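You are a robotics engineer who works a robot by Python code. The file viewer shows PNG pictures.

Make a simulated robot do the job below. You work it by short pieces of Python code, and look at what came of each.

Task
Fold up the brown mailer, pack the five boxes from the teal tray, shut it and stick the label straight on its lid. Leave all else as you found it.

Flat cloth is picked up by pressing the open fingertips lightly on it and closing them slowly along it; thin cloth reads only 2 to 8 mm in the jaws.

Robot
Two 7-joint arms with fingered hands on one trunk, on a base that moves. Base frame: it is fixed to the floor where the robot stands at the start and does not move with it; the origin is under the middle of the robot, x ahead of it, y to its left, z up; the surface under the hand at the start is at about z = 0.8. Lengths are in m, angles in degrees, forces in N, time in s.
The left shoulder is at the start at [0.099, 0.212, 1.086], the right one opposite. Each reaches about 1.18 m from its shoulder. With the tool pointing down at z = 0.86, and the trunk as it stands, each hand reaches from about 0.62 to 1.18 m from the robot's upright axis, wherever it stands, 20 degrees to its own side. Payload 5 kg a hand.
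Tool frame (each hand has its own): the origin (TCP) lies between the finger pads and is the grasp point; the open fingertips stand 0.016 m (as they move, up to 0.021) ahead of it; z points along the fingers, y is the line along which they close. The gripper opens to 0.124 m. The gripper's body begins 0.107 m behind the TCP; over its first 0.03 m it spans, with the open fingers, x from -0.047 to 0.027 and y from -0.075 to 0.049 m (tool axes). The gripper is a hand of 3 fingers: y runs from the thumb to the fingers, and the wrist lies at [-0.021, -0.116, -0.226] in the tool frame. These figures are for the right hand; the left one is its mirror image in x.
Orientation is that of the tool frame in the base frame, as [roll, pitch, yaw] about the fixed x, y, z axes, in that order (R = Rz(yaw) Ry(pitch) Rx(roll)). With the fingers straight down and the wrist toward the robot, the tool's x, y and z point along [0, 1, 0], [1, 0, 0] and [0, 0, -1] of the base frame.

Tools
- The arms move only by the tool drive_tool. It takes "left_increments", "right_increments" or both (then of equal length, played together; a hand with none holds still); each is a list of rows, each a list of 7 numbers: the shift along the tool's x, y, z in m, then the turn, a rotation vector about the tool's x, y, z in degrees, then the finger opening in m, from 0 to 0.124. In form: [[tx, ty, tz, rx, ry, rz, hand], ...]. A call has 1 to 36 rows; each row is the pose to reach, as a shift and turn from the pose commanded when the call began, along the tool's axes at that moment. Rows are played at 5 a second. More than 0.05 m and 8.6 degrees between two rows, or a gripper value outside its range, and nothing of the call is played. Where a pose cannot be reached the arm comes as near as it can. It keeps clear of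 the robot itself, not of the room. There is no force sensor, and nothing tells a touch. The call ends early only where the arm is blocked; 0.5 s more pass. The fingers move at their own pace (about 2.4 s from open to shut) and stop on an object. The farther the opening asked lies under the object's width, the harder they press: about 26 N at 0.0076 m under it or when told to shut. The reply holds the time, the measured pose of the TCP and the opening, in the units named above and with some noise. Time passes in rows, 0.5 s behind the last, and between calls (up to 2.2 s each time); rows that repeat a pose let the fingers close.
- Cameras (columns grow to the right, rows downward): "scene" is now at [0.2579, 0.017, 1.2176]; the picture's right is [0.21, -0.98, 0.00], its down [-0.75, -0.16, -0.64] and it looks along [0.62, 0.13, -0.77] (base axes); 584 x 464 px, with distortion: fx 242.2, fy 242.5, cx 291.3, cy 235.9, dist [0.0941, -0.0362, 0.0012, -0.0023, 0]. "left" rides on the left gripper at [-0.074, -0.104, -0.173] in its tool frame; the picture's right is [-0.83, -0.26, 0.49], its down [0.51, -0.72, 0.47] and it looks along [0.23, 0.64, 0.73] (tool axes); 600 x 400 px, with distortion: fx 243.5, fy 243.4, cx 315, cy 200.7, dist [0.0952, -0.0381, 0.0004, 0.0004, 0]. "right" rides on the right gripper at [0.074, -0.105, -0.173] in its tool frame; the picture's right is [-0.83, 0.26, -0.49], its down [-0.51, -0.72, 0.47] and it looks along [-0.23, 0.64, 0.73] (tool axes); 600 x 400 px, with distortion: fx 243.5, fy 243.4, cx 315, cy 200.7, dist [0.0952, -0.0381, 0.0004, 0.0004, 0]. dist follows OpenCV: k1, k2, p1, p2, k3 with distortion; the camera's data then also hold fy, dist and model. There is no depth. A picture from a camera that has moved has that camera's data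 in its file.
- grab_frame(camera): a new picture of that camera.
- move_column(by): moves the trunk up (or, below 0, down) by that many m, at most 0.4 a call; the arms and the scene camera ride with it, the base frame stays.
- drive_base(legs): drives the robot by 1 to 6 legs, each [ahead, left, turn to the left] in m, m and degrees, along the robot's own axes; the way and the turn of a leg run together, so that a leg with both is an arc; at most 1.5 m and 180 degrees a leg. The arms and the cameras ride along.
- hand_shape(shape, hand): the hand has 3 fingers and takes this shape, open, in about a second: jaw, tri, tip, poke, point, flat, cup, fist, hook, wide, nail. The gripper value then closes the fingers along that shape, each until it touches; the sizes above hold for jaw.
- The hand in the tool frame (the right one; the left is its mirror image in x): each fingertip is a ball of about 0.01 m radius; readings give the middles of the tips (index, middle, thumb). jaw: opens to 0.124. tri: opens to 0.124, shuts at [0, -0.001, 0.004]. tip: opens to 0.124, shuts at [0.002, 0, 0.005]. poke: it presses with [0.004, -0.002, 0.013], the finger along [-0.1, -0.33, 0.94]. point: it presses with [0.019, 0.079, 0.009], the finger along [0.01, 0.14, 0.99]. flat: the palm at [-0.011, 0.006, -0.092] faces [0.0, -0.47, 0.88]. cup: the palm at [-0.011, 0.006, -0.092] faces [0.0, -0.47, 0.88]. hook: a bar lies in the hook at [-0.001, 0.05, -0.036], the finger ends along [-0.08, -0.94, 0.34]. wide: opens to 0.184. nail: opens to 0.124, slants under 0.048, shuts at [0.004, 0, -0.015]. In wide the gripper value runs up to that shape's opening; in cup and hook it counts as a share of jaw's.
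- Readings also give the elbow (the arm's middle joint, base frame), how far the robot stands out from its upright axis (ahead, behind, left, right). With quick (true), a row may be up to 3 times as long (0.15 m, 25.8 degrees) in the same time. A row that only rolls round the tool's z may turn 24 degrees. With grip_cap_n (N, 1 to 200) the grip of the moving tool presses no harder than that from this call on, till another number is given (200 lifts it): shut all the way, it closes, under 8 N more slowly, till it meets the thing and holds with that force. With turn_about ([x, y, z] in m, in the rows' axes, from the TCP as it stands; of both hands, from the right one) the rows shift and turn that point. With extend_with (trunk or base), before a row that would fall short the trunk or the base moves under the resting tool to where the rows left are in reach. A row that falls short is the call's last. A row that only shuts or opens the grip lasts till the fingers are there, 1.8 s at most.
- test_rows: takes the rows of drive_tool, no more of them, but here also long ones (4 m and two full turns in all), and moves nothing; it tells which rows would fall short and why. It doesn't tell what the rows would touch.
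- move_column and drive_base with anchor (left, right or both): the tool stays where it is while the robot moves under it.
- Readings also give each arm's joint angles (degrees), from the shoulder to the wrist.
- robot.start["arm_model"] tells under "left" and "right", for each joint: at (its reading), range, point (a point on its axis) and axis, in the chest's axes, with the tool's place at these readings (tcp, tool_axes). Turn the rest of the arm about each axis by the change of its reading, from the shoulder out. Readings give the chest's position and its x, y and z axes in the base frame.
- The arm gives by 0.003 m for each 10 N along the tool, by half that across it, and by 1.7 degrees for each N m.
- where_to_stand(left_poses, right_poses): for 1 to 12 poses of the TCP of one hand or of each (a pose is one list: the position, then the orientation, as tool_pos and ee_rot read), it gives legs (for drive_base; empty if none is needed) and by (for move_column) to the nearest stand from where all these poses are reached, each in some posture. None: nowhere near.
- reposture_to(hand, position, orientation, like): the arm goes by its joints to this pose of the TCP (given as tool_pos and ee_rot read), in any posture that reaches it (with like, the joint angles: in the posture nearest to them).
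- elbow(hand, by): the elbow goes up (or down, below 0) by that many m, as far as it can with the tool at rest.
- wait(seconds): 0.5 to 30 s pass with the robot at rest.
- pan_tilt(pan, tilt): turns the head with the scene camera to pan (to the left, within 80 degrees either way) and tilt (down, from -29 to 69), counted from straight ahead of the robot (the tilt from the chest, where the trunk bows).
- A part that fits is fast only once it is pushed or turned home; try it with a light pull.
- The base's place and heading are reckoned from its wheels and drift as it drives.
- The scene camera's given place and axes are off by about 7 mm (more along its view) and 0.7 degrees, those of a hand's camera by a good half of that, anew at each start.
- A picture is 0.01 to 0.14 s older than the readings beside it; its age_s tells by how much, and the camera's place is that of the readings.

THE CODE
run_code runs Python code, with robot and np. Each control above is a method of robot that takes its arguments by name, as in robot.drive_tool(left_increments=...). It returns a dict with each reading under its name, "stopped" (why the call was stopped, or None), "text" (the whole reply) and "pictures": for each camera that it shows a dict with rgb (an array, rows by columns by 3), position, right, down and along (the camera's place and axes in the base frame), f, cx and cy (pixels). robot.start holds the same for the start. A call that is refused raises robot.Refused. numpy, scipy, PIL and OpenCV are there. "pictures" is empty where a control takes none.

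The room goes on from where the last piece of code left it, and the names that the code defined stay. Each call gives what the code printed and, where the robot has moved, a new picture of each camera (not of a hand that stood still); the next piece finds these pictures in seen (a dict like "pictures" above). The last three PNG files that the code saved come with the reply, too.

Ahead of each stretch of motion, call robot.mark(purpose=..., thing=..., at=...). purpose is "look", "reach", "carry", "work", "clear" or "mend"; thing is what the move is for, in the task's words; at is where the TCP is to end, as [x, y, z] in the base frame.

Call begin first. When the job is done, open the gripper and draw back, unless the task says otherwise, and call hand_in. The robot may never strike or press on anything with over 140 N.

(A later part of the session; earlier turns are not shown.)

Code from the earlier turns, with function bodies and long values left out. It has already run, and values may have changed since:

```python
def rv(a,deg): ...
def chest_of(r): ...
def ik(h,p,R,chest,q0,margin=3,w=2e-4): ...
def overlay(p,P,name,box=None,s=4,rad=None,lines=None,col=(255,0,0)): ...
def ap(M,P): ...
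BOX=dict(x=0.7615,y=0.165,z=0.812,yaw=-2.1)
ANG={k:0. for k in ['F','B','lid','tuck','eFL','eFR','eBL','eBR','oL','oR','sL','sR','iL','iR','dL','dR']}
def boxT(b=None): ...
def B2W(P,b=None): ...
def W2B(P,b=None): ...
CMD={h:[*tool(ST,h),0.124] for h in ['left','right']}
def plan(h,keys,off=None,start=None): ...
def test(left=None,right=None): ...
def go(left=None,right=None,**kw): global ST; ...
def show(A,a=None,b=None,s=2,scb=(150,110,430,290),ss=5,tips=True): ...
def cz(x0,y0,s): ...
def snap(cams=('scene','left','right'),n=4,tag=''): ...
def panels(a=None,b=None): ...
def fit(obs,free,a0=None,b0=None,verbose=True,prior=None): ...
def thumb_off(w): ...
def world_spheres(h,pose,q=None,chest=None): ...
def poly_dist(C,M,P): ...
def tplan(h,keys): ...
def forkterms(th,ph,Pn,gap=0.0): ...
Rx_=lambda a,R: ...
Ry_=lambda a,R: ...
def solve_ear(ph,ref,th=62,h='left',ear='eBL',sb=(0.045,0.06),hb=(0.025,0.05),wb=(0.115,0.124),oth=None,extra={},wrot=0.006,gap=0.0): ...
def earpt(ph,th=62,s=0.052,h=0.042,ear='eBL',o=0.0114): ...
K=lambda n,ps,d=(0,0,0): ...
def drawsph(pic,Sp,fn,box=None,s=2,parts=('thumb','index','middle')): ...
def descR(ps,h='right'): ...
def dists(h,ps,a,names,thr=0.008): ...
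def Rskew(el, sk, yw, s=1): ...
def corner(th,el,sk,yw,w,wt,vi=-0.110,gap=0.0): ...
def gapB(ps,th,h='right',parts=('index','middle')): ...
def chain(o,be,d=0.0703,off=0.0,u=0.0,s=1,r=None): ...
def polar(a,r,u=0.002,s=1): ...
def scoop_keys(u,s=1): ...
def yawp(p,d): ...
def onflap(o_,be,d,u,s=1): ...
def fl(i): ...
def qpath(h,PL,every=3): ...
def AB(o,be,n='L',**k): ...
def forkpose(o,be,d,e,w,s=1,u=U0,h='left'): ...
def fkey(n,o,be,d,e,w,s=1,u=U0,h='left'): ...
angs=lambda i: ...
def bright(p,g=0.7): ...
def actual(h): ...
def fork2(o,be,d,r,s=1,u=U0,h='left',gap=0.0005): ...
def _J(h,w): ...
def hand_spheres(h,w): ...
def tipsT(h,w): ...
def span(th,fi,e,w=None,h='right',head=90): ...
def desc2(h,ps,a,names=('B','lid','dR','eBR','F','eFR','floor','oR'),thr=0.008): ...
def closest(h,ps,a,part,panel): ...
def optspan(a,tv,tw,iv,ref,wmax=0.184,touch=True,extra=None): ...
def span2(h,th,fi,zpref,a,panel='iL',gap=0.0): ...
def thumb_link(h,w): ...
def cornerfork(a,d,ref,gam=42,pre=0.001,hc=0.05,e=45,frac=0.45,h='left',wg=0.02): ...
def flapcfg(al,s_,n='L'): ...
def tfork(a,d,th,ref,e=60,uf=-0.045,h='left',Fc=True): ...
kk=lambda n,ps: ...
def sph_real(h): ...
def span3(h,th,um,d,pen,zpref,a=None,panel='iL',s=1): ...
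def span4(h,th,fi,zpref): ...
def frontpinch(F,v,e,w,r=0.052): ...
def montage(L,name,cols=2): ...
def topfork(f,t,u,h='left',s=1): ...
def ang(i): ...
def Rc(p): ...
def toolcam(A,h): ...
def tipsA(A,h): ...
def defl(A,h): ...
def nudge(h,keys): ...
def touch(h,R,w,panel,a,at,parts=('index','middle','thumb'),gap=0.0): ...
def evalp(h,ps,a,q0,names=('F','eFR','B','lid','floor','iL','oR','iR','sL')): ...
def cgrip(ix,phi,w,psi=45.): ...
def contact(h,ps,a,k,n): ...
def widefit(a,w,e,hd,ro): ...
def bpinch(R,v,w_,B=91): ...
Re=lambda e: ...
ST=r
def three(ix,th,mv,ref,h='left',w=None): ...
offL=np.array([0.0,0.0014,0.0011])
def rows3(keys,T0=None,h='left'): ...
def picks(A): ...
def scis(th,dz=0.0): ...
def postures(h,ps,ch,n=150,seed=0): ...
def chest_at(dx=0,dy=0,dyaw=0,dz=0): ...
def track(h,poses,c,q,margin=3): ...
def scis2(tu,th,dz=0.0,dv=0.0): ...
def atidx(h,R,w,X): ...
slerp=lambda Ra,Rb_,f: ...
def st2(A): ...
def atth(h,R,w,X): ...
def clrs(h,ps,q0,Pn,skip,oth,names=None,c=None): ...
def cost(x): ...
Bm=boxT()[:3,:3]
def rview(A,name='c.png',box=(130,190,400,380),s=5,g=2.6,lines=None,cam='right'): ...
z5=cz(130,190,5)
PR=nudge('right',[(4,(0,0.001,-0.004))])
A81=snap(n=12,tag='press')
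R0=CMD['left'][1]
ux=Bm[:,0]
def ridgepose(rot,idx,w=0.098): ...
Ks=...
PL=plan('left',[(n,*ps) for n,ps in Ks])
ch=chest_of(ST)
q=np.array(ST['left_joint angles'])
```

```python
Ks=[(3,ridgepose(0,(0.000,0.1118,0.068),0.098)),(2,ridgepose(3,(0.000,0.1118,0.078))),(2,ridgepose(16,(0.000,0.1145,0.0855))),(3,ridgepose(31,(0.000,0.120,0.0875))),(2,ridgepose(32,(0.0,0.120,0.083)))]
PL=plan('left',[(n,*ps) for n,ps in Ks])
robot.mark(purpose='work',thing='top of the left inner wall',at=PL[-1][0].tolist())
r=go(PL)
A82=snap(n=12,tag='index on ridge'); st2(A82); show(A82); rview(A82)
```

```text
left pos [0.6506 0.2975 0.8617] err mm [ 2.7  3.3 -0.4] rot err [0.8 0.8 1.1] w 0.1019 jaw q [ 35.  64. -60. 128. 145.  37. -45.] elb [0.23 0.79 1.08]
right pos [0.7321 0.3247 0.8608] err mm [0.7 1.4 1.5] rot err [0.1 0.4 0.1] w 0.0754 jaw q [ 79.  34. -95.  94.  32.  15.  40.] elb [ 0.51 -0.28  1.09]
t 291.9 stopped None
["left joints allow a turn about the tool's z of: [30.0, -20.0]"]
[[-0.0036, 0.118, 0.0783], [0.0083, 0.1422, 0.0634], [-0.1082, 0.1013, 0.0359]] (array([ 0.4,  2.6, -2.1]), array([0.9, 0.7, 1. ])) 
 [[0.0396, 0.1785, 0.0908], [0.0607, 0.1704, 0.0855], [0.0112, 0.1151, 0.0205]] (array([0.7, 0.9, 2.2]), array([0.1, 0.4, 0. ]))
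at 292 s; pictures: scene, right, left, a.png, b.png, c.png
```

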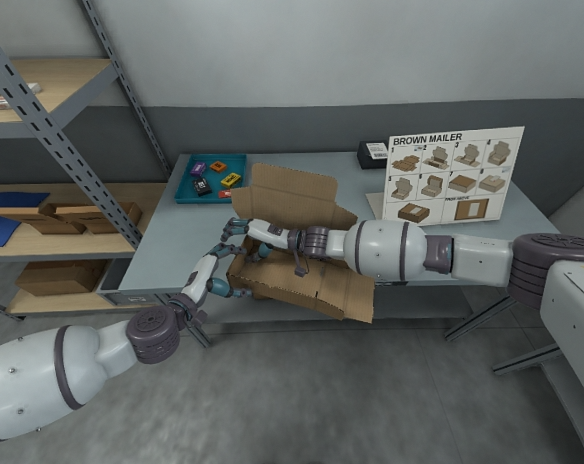

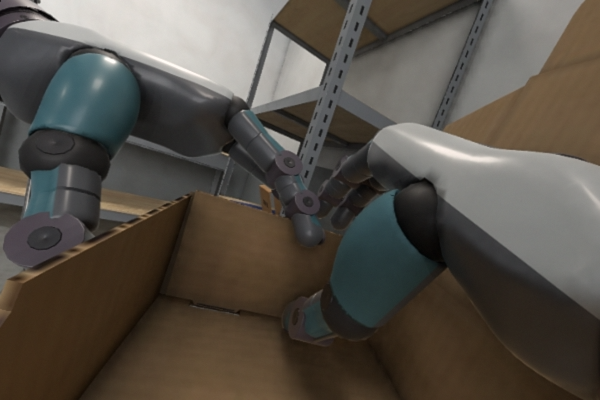

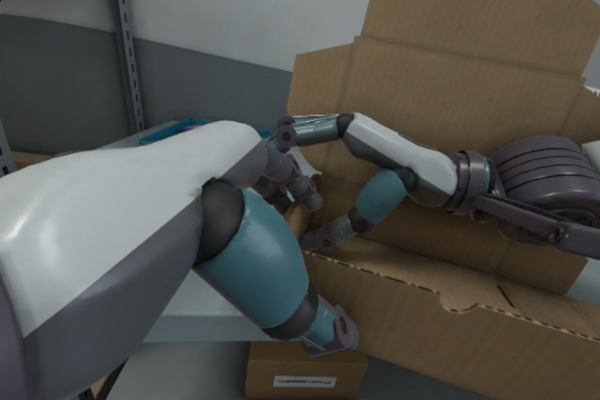

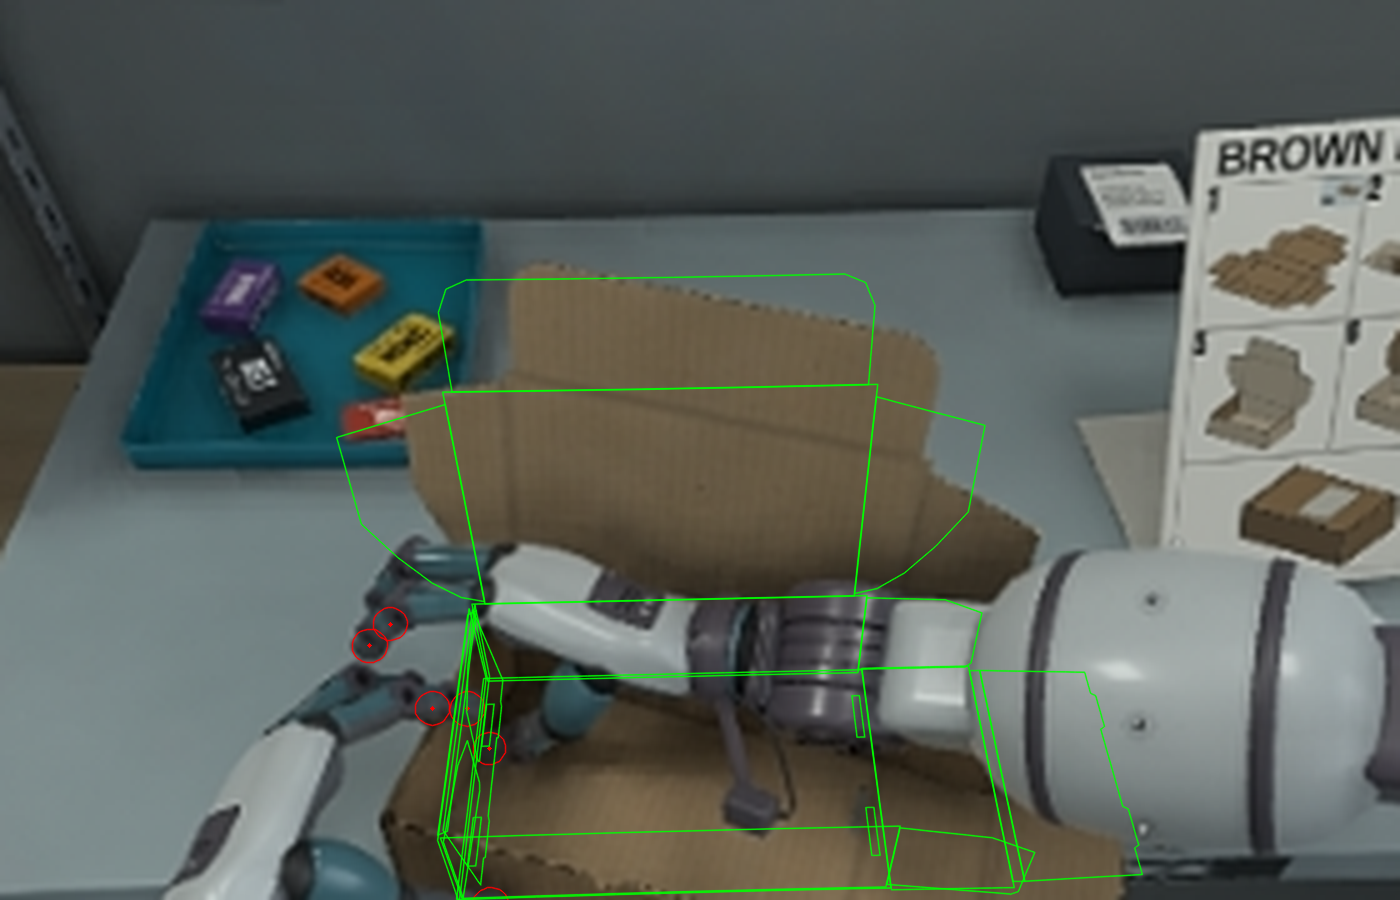

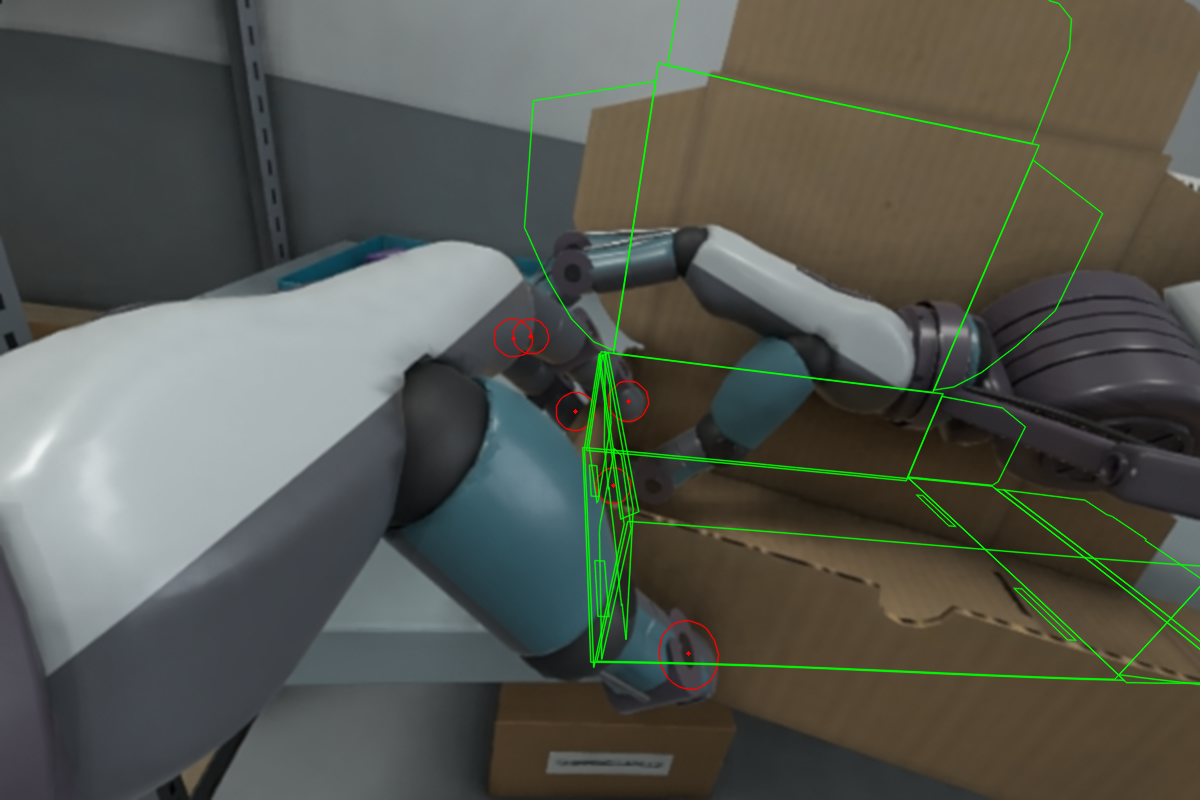

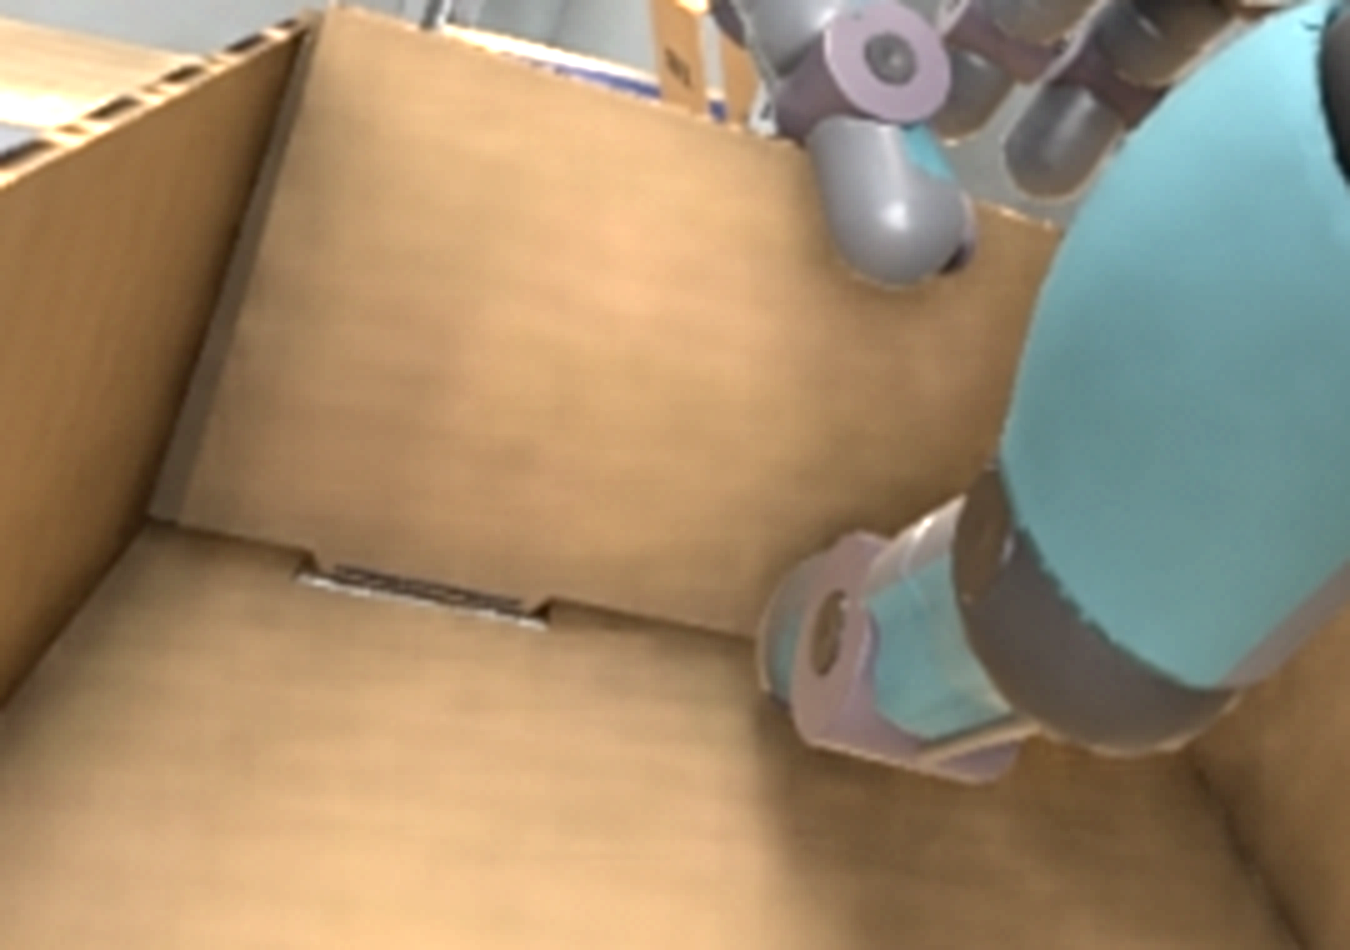

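```python
overlay(A82['scene'],None,'a.png',(190,150,400,340),6)
overlay(bright(A82['left']),None,'b.png',(250,0,600,400),3)
overlay(bright(A82['right']),None,'c.png',None,2)
```

```text
at 292 s; pictures: a.png, b.png, c.png
```

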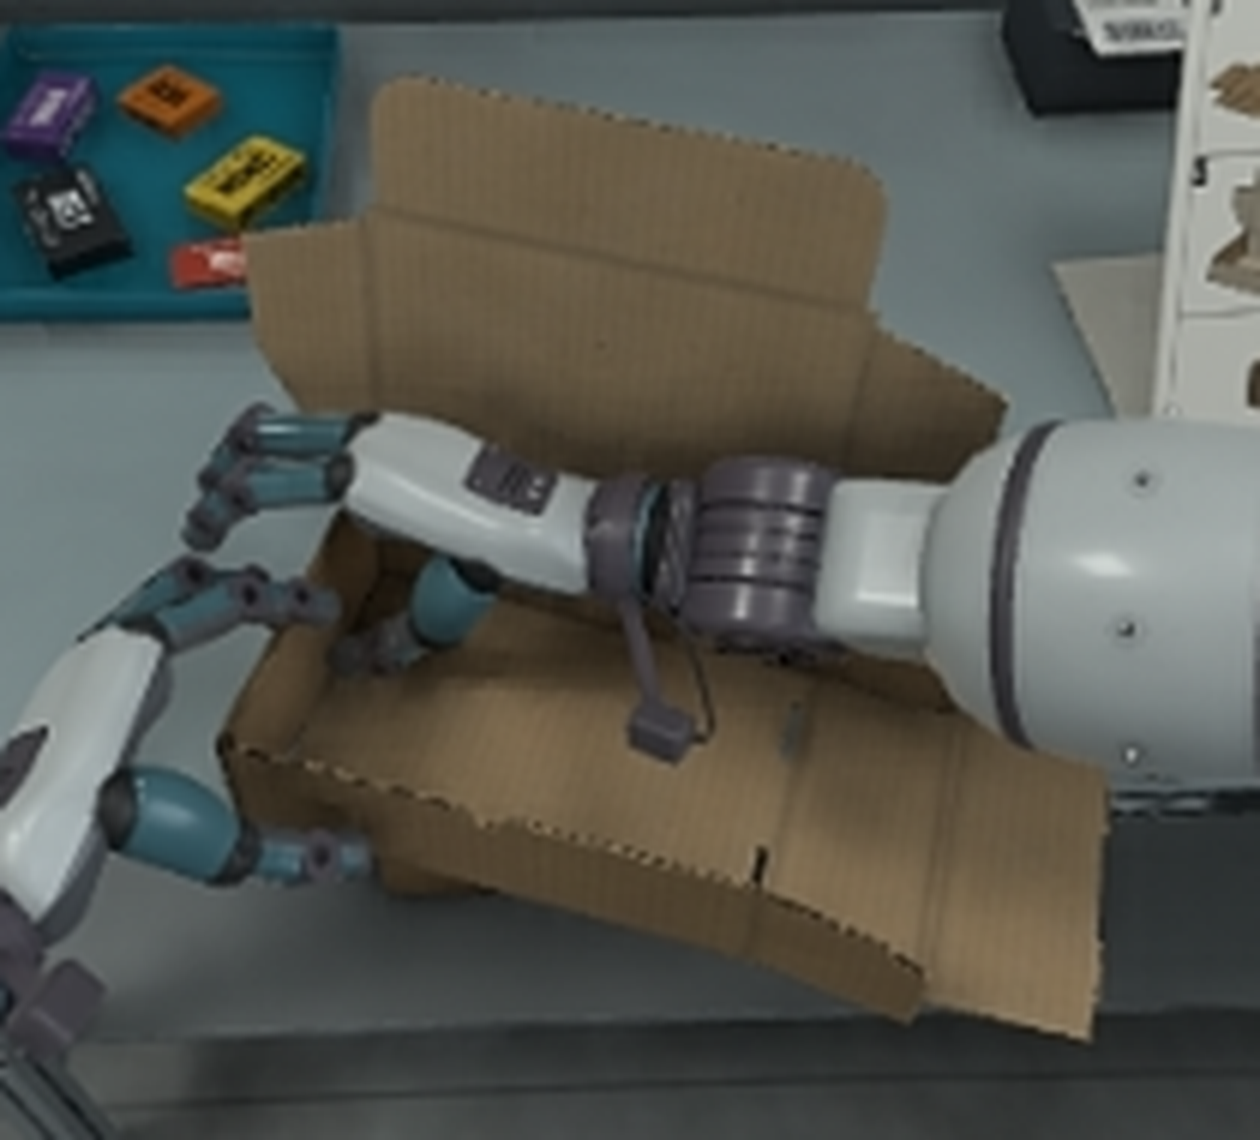

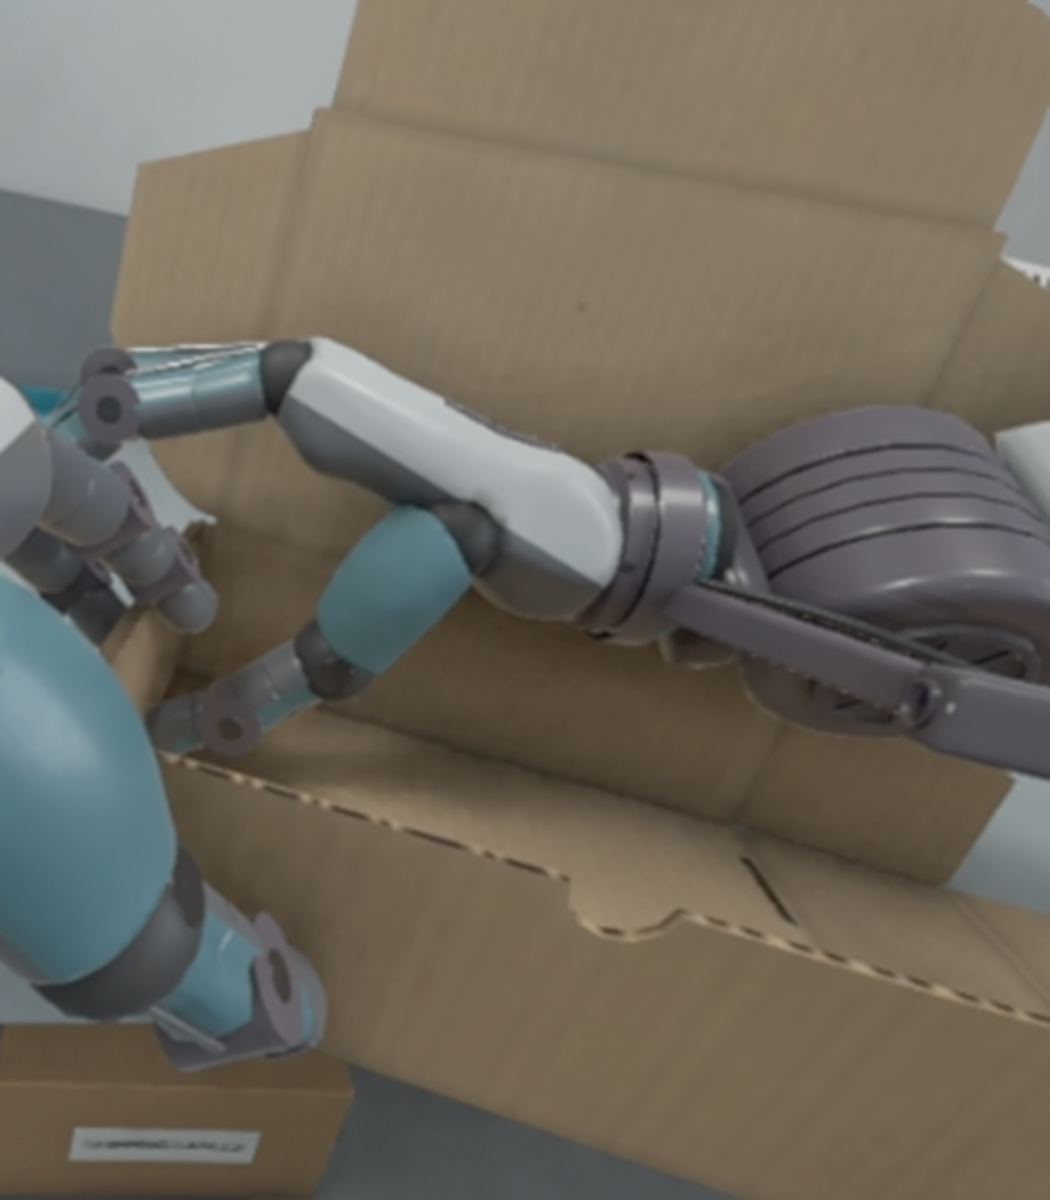

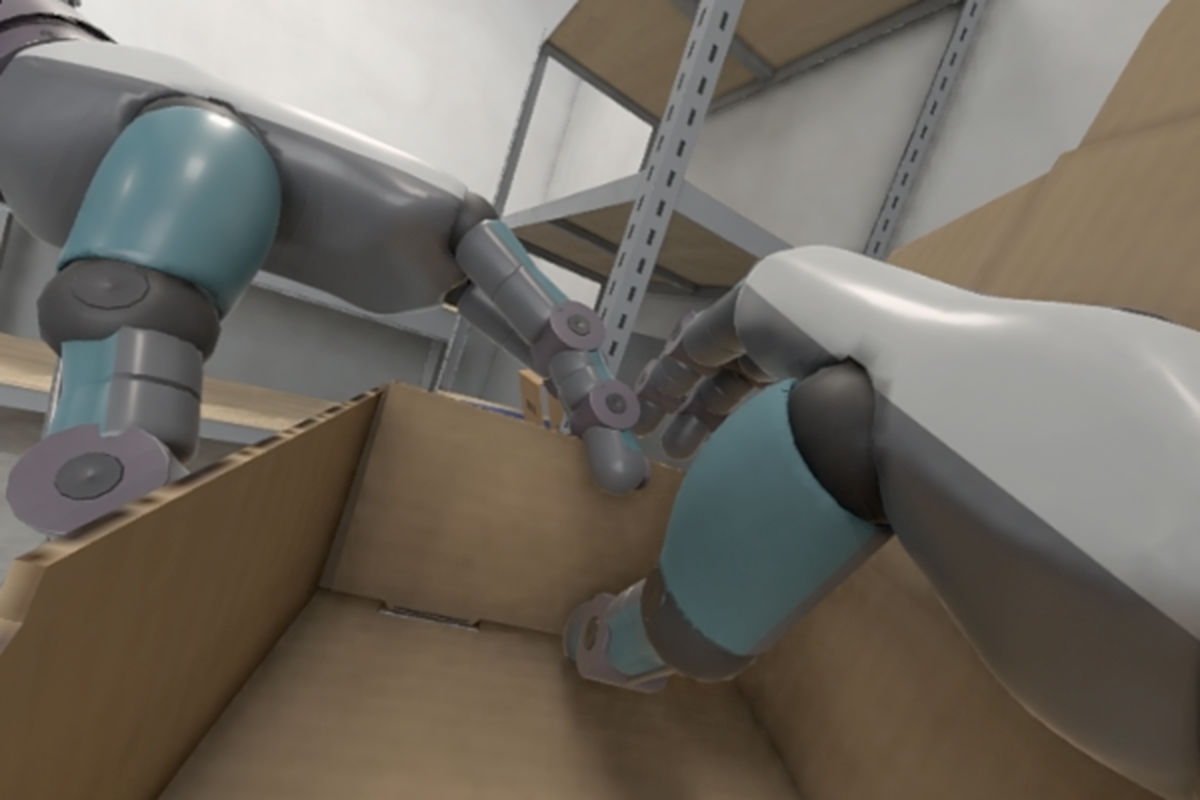

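```python
sS=cz(190,150,6); sL_=cz(250,0,3); sR=cz(0,0,2); S_=A82['scene']; L_=A82['left']; R_=A82['right']
obs=[(S_,'lid',(0.315,0.113),sS(372,207)),(S_,'lid',(0.315,-0.113),sS(868,310)),(S_,'dL',(0.286,0.181),sS(243,237)),(S_,'dR',(0.286,-0.181),sS(1007,402)),
 (S_,'floor',(-0.043,-0.1225),sS(760,867)),(S_,'floor',(0.043,-0.1225),sS(793,730)),(S_,'iR',(-0.0757,-0.2793),sS(1090,1040)),(S_,'F',(-0.1548,0.1262),sS(222,740)),
 (L_,'lid',(0.315,0.118),sL_(316,108)),(L_,'lid',(0.315,-0.118),sL_(1007,233)),(L_,'dL',(0.286,0.181),sL_(139,163)),(L_,'F',(-0.1548,0.013,-0.0027),sL_(568,880)),(L_,'F',(-0.1548,-0.013,-0.0027),sL_(685,916)),
 (L_,'floor',(0.06,-0.1225),sL_(744,858)),(L_,'floor',(0.0265,-0.1225),sL_(793,921)),(L_,'F',((-0.0818,0.1,-0.0027),(-0.0818,-0.1,-0.0027)),sL_(740,1195)),
 (R_,'floor',(-0.06,0.12),z5(296,580)),(R_,'floor',(-0.0265,0.12),z5(543,630)),(R_,'iL',(-0.079,0.209,-0.0027),z5(340,8)),(R_,'floor',((-0.0804,0.1),(-0.0804,0)),sR(165,793)),
 (R_,'F',((-0.1548,0.1),(-0.1548,0)),sR(48,568)),(R_,'iL',(-0.0757,0.2793,-0.0027),z5(178,522)),(R_,'iL',(-0.029,0.2793,-0.0027),z5(553,600)),(R_,'floor',((0.0804,0.1),(0.0804,0)),sR(800,790)),(R_,'iL',((-0.079,0.209,-0.0027),(0.079,0.209,-0.0027)),z5(1050,228))]
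a,b=fit(obs,['x','y','z','yaw','pitch','roll','B','F','sL','iL','oL'],b0=dict(x=0.68,y=0.18,z=0.81,yaw=-15,pitch=0,roll=3),prior=0.03)
show(A82,a,b)
print(W2B(tipsA(A82,'left'),b).round(4),W2B(tipsA(A82,'right'),b).round(4))
for k in ['floor','oR','iR']: print(k,ap(*panels(a,b)[k])[:4].round(3).tolist())
```

```text
{'x': (np.float64(0.6721), np.float64(0.4)), 'y': (np.float64(0.1931), np.float64(0.6)), 'z': (np.float64(0.8064), np.float64(0.3)), 'yaw': (np.float64(-16.6669), np.float64(0.2)), 'pitch': (np.float64(0.7837), np.float64(0.3)), 'roll': (np.float64(1.2703), np.float64(0.2)), 'B': (np.float64(82.0), np.float64(0.5)), 'F': (np.float64(88.8), np.float64(0.5)), 'sL': (np.float64(45.3), np.float64(13.3)), 'iL': (np.float64(129.8), np.float64(12.0)), 'oL': (np.float64(87.8), np.float64(3.4))}
res [0.4 0.7 0.6 0.5 2.4 0.5 1.4 0.5 0.5 0.4 0.8 2.9 2.4 1.2 0.9 0.9 1.1 0.5 0.2 0.1 0.2 0.9 2.6 3.  0. ]
[[-0.0051  0.1097  0.0721]
 [-0.0009  0.136   0.0567]
 [-0.0991  0.0609  0.0295]] [[0.0174 0.1806 0.0833]
 [0.0401 0.1793 0.0784]
 [0.0107 0.1101 0.0145]]
floor [[0.557, 0.093, 0.805], [0.713, 0.046, 0.802], [0.788, 0.293, 0.808], [0.631, 0.34, 0.81]]
oR [[0.556, 0.093, 0.805], [0.535, 0.024, 0.803], [0.694, -0.024, 0.801], [0.715, 0.046, 0.802]]
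iR [[0.536, 0.016, 0.803], [0.519, -0.053, 0.801], [0.536, -0.058, 0.801], [0.537, -0.061, 0.801]]
at 292 s; pictures: a.png, b.png, c.png
```

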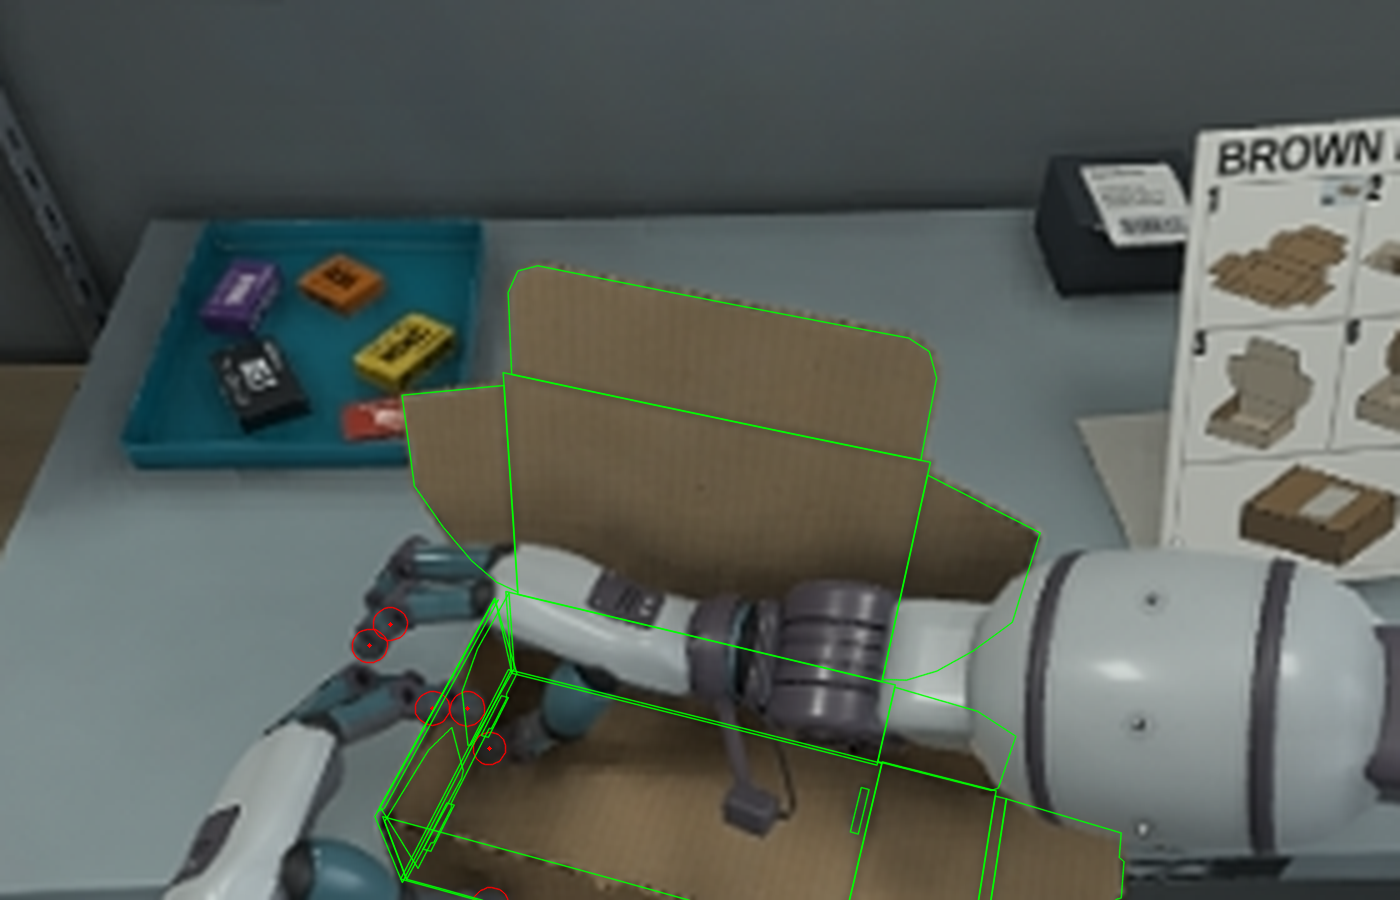

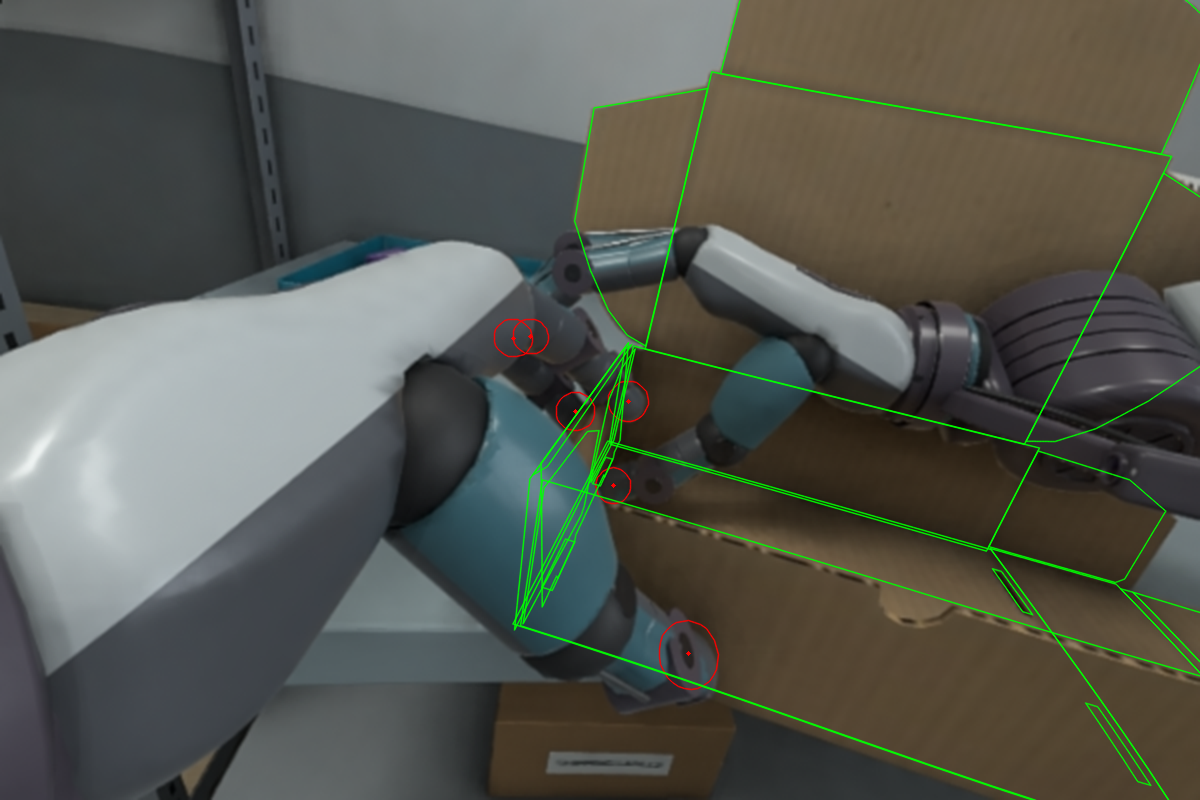

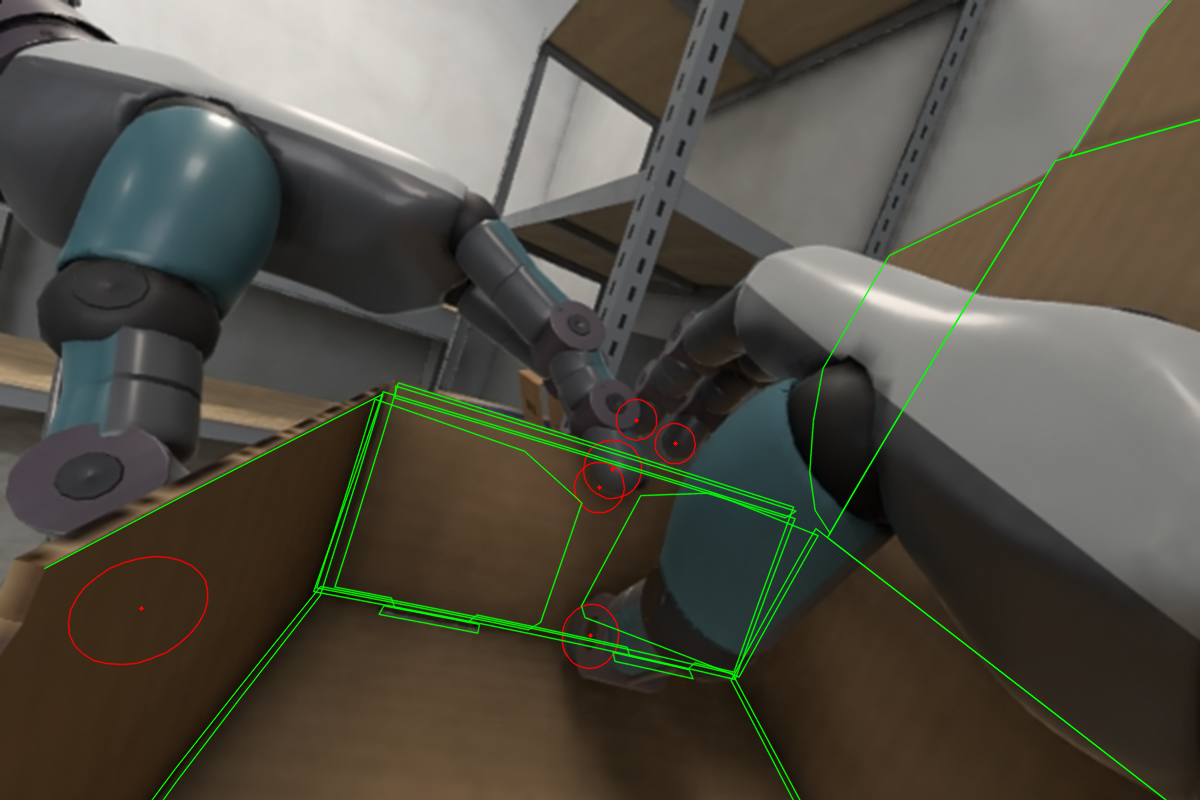

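```python
b82=dict(b); a82=dict(a)
piv=tipsA(A82,'right')[2]; print(piv)
p0,R0,w0=CMD['left']
def turnL(th,dz,w=None):
    Rz=rv([0,0,1],th+1e-9); w=w or w0
    i0=p0+R0@tipsT('left',w0)[0]; i1=piv+Rz@(i0-piv)+[0,0,dz]; R=Rz@R0
    return [i1-R@tipsT('left',w)[0],R,w]
PL=[turnL(th,0) for th in np.linspace(0,18,7)[1:]]
ch=chest_of(ST); q=np.array(ST['left_joint angles'])
for q_,e,ea in track('left',PL,ch,q): print(q_.round(0),round(e,4),round(ea,2))
test(PL)
Pn=panels(a82,b82); qR=np.array(ST['right_joint angles'])
Sp=world_spheres('right',CMD['right'],qR,ch)
print({(k,n):round(1e3*(poly_dist(v[:,:3],*Pn[n])-v[:,3]).min()) for k,v in Sp.items() for n in ('B','lid','dR','eBR','F','floor')if (poly_dist(v[:,:3],*Pn[n])-v[:,3]).min()<0.015})
SL=np.concatenate(list(world_spheres('left',PL[-1],q_,ch).values()))
print({k:round(1e3*(np.linalg.norm(v[:,None,:3]-SL[:,:3],axis=-1)-v[:,3:4]-SL[:,3]).min()) for k,v in Sp.items()})
```

```text
[0.714  0.2952 0.8232]
[ 33.  63. -60. 128. 143.  39. -44.] 0.0 0.0
[ 33.  61. -60. 129. 143.  44. -45.] 0.0 0.0
[ 32.  59. -60. 130. 143.  48. -46.] 0.0 0.0
[ 32.  58. -60. 130. 143.  52. -47.] 0.0 0.0
[ 31.  56. -60. 130. 143.  56. -48.] 0.0 0.0
[ 31.  54. -60. 131. 142.  60. -48.] 0.0 0.0
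left 6 rows, max step [0.003 3.   ]
every row is in reach
left fingertips at the last pose, as now bent (base frame): [[0.701, 0.291, 0.886], [0.704, 0.317, 0.87], [0.607, 0.242, 0.841]]
{('thumb', 'floor'): 3, ('palm', 'lid'): 0, ('palm', 'dR'): 3, ('wrist', 'lid'): -29, ('wrist', 'dR'): -18, ('fore', 'lid'): 14, ('fore', 'dR'): 1}
{'index': 33, 'middle': 51, 'thumb': 24, 'palm': 51, 'cam': 93, 'wrist': 124, 'fore': 187}
at 292 s; pictures: scene
```

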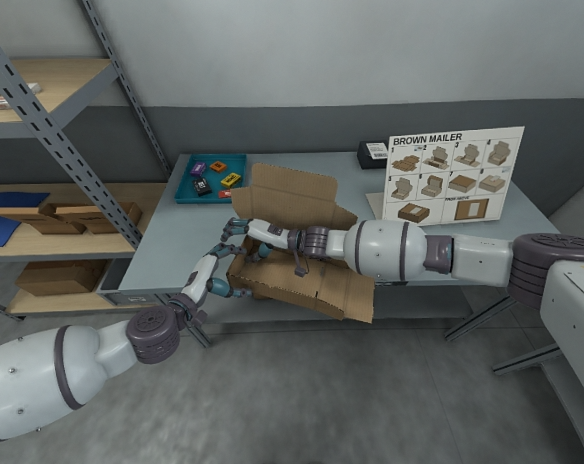

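```python
def boxabout(b,piv,th):
    Rz=rv([0,0,1],th); c=piv+Rz@(np.array([b['x'],b['y'],piv[2]])-piv); return dict(x=c[0],y=c[1],z=0.8027,yaw=b['yaw']+th)
bn=boxabout(b82,piv,18); print(bn)
an={**a82,'B':85,'oL':90,'sL':57,'iL':123}; Pn=panels(an,bn)
pR,RR,wR=CMD['right']; th0=pR+RR@thumb_off(wR); print(th0,piv)
for de in (0,4,8):
  for dh in (0,-4,4):
    R=rv([0,0,1],dh+1e-9)@rv(Bm[:,0],-de+1e-9)@RR; t=th0+[0,0,-0.011]; ps=[t-R@thumb_off(wR),R,wR]
    q,e,ea=ik('right',ps[0],ps[1],ch,qR); Sp=world_spheres('right',ps,q,ch)
    print(de,dh,round(e,4),{k[:2]+'-'+n:round(1e3*(poly_dist(v[:,:3],*Pn[n])-v[:,3]).min()) for k,v in Sp.items() for n in ('B','lid','dR','eBR','eFR','F','floor','sL','dL') if (poly_dist(v[:,:3],*Pn[n])-v[:,3]).min()<0.015},W2B(tipsT('right',wR)@R.T+ps[0],bn).round(3).tolist())
```

```text
{'x': np.float64(0.7057104551647164), 'y': np.float64(0.18518720504025954), 'z': 0.8027, 'yaw': np.float64(1.3330933608232165)}
[0.7149 0.2972 0.8227] [0.714  0.2952 0.8232]
0 0 0.0 {'mi-dL': 12, 'th-floor': -1, 'ca-F': 14, 'wr-eFR': 8, 'wr-F': -1} [[0.039, 0.172, 0.078], [0.061, 0.165, 0.072], [0.012, 0.112, 0.009]]
0 -4 0.0 {'mi-dL': 10, 'th-floor': -1, 'wr-eFR': 3, 'wr-F': -12, 'fo-eFR': 14} [[0.043, 0.17, 0.078], [0.065, 0.161, 0.072], [0.012, 0.112, 0.009]]
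0 4 0.0 {'mi-dL': 14, 'th-floor': -1, 'ca-F': 11, 'wr-F': 12} [[0.034, 0.174, 0.078], [0.058, 0.168, 0.072], [0.012, 0.112, 0.009]]
4 0 0.0 {'mi-dL': 12, 'th-floor': -1, 'wr-F': 7} [[0.039, 0.177, 0.073], [0.061, 0.169, 0.068], [0.012, 0.112, 0.009]]
4 -4 0.0 {'mi-dL': 10, 'th-floor': -1, 'wr-F': -1} [[0.043, 0.175, 0.073], [0.065, 0.165, 0.068], [0.012, 0.112, 0.009]]
4 4 0.0 {'mi-dL': 15, 'th-floor': -1} [[0.034, 0.178, 0.073], [0.057, 0.172, 0.068], [0.012, 0.112, 0.009]]
8 0 0.0 {'mi-dL': 12, 'th-floor': -1} [[0.039, 0.181, 0.069], [0.062, 0.173, 0.064], [0.012, 0.112, 0.009]]
8 -4 0.0 {'mi-dL': 9, 'th-floor': -1, 'wr-F': 11} [[0.044, 0.179, 0.069], [0.066, 0.169, 0.064], [0.012, 0.112, 0.009]]
8 4 0.0 {'mi-dL': 15, 'th-floor': -1} [[0.034, 0.183, 0.069], [0.057, 0.176, 0.064], [0.012, 0.112, 0.009]]
at 292 s; pictures: none, as the robot has not moved
```

```python
PL=plan('left',[(3,*turnL(7,-0.001,0.093)),(4,*turnL(18,-0.004,0.092)),(4,*turnL(18,-0.010,0.092))])
R1=rv([0,0,1],1)@rv(Bm[:,0],-5)@RR
PR=tplan('right',[(7,th0+[0,0,-0.004],R1,wR),(4,th0+[0,0.001,-0.014],R1,wR)])
robot.mark(purpose='mend',thing='mailer, turned back square',at=PL[-1][0].tolist())
r=go(PL,PR)
BOX.update(bn); Bm=boxT()[:3,:3]; ANG.update(an)
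A83=snap(n=12,tag='turned back'); st2(A83); show(A83); rview(A83)
```

```text
left pos [0.6533 0.2778 0.8544] err mm [-0.5  2.5  1.3] rot err [0.2 0.2 0.5] w 0.1018 jaw q [ 32.  54. -61. 130. 142.  60. -47.] elb [0.23 0.74 1.01]
right pos [0.7327 0.3264 0.8488] err mm [ 1.9 -1.3  5.9] rot err [-0.1  0.3 -0. ] w 0.0722 jaw q [  82.   32. -100.   94.   32.   12.   41.] elb [ 0.52 -0.27  1.11]
t 294.6 stopped None
["left joints allow a turn about the tool's z of: [190.0, -40.0]", "right joints allow a turn about the tool's z of: [150.0, -260.0]"]
[[-0.0012, 0.1101, 0.0716], [0.0034, 0.1378, 0.0569], [-0.0942, 0.0638, 0.0296]] (array([-1.3,  2.4, -0. ]), array([0.3, 0.3, 0.4])) 
 [[0.0389, 0.1788, 0.0727], [0.0601, 0.1706, 0.0682], [0.013, 0.1128, 0.0121]] (array([ 1.2, -0.6,  3.7]), array([-0.1,  0.3, -0. ]))
at 295 s; pictures: scene, right, left, a.png, b.png, c.png
```

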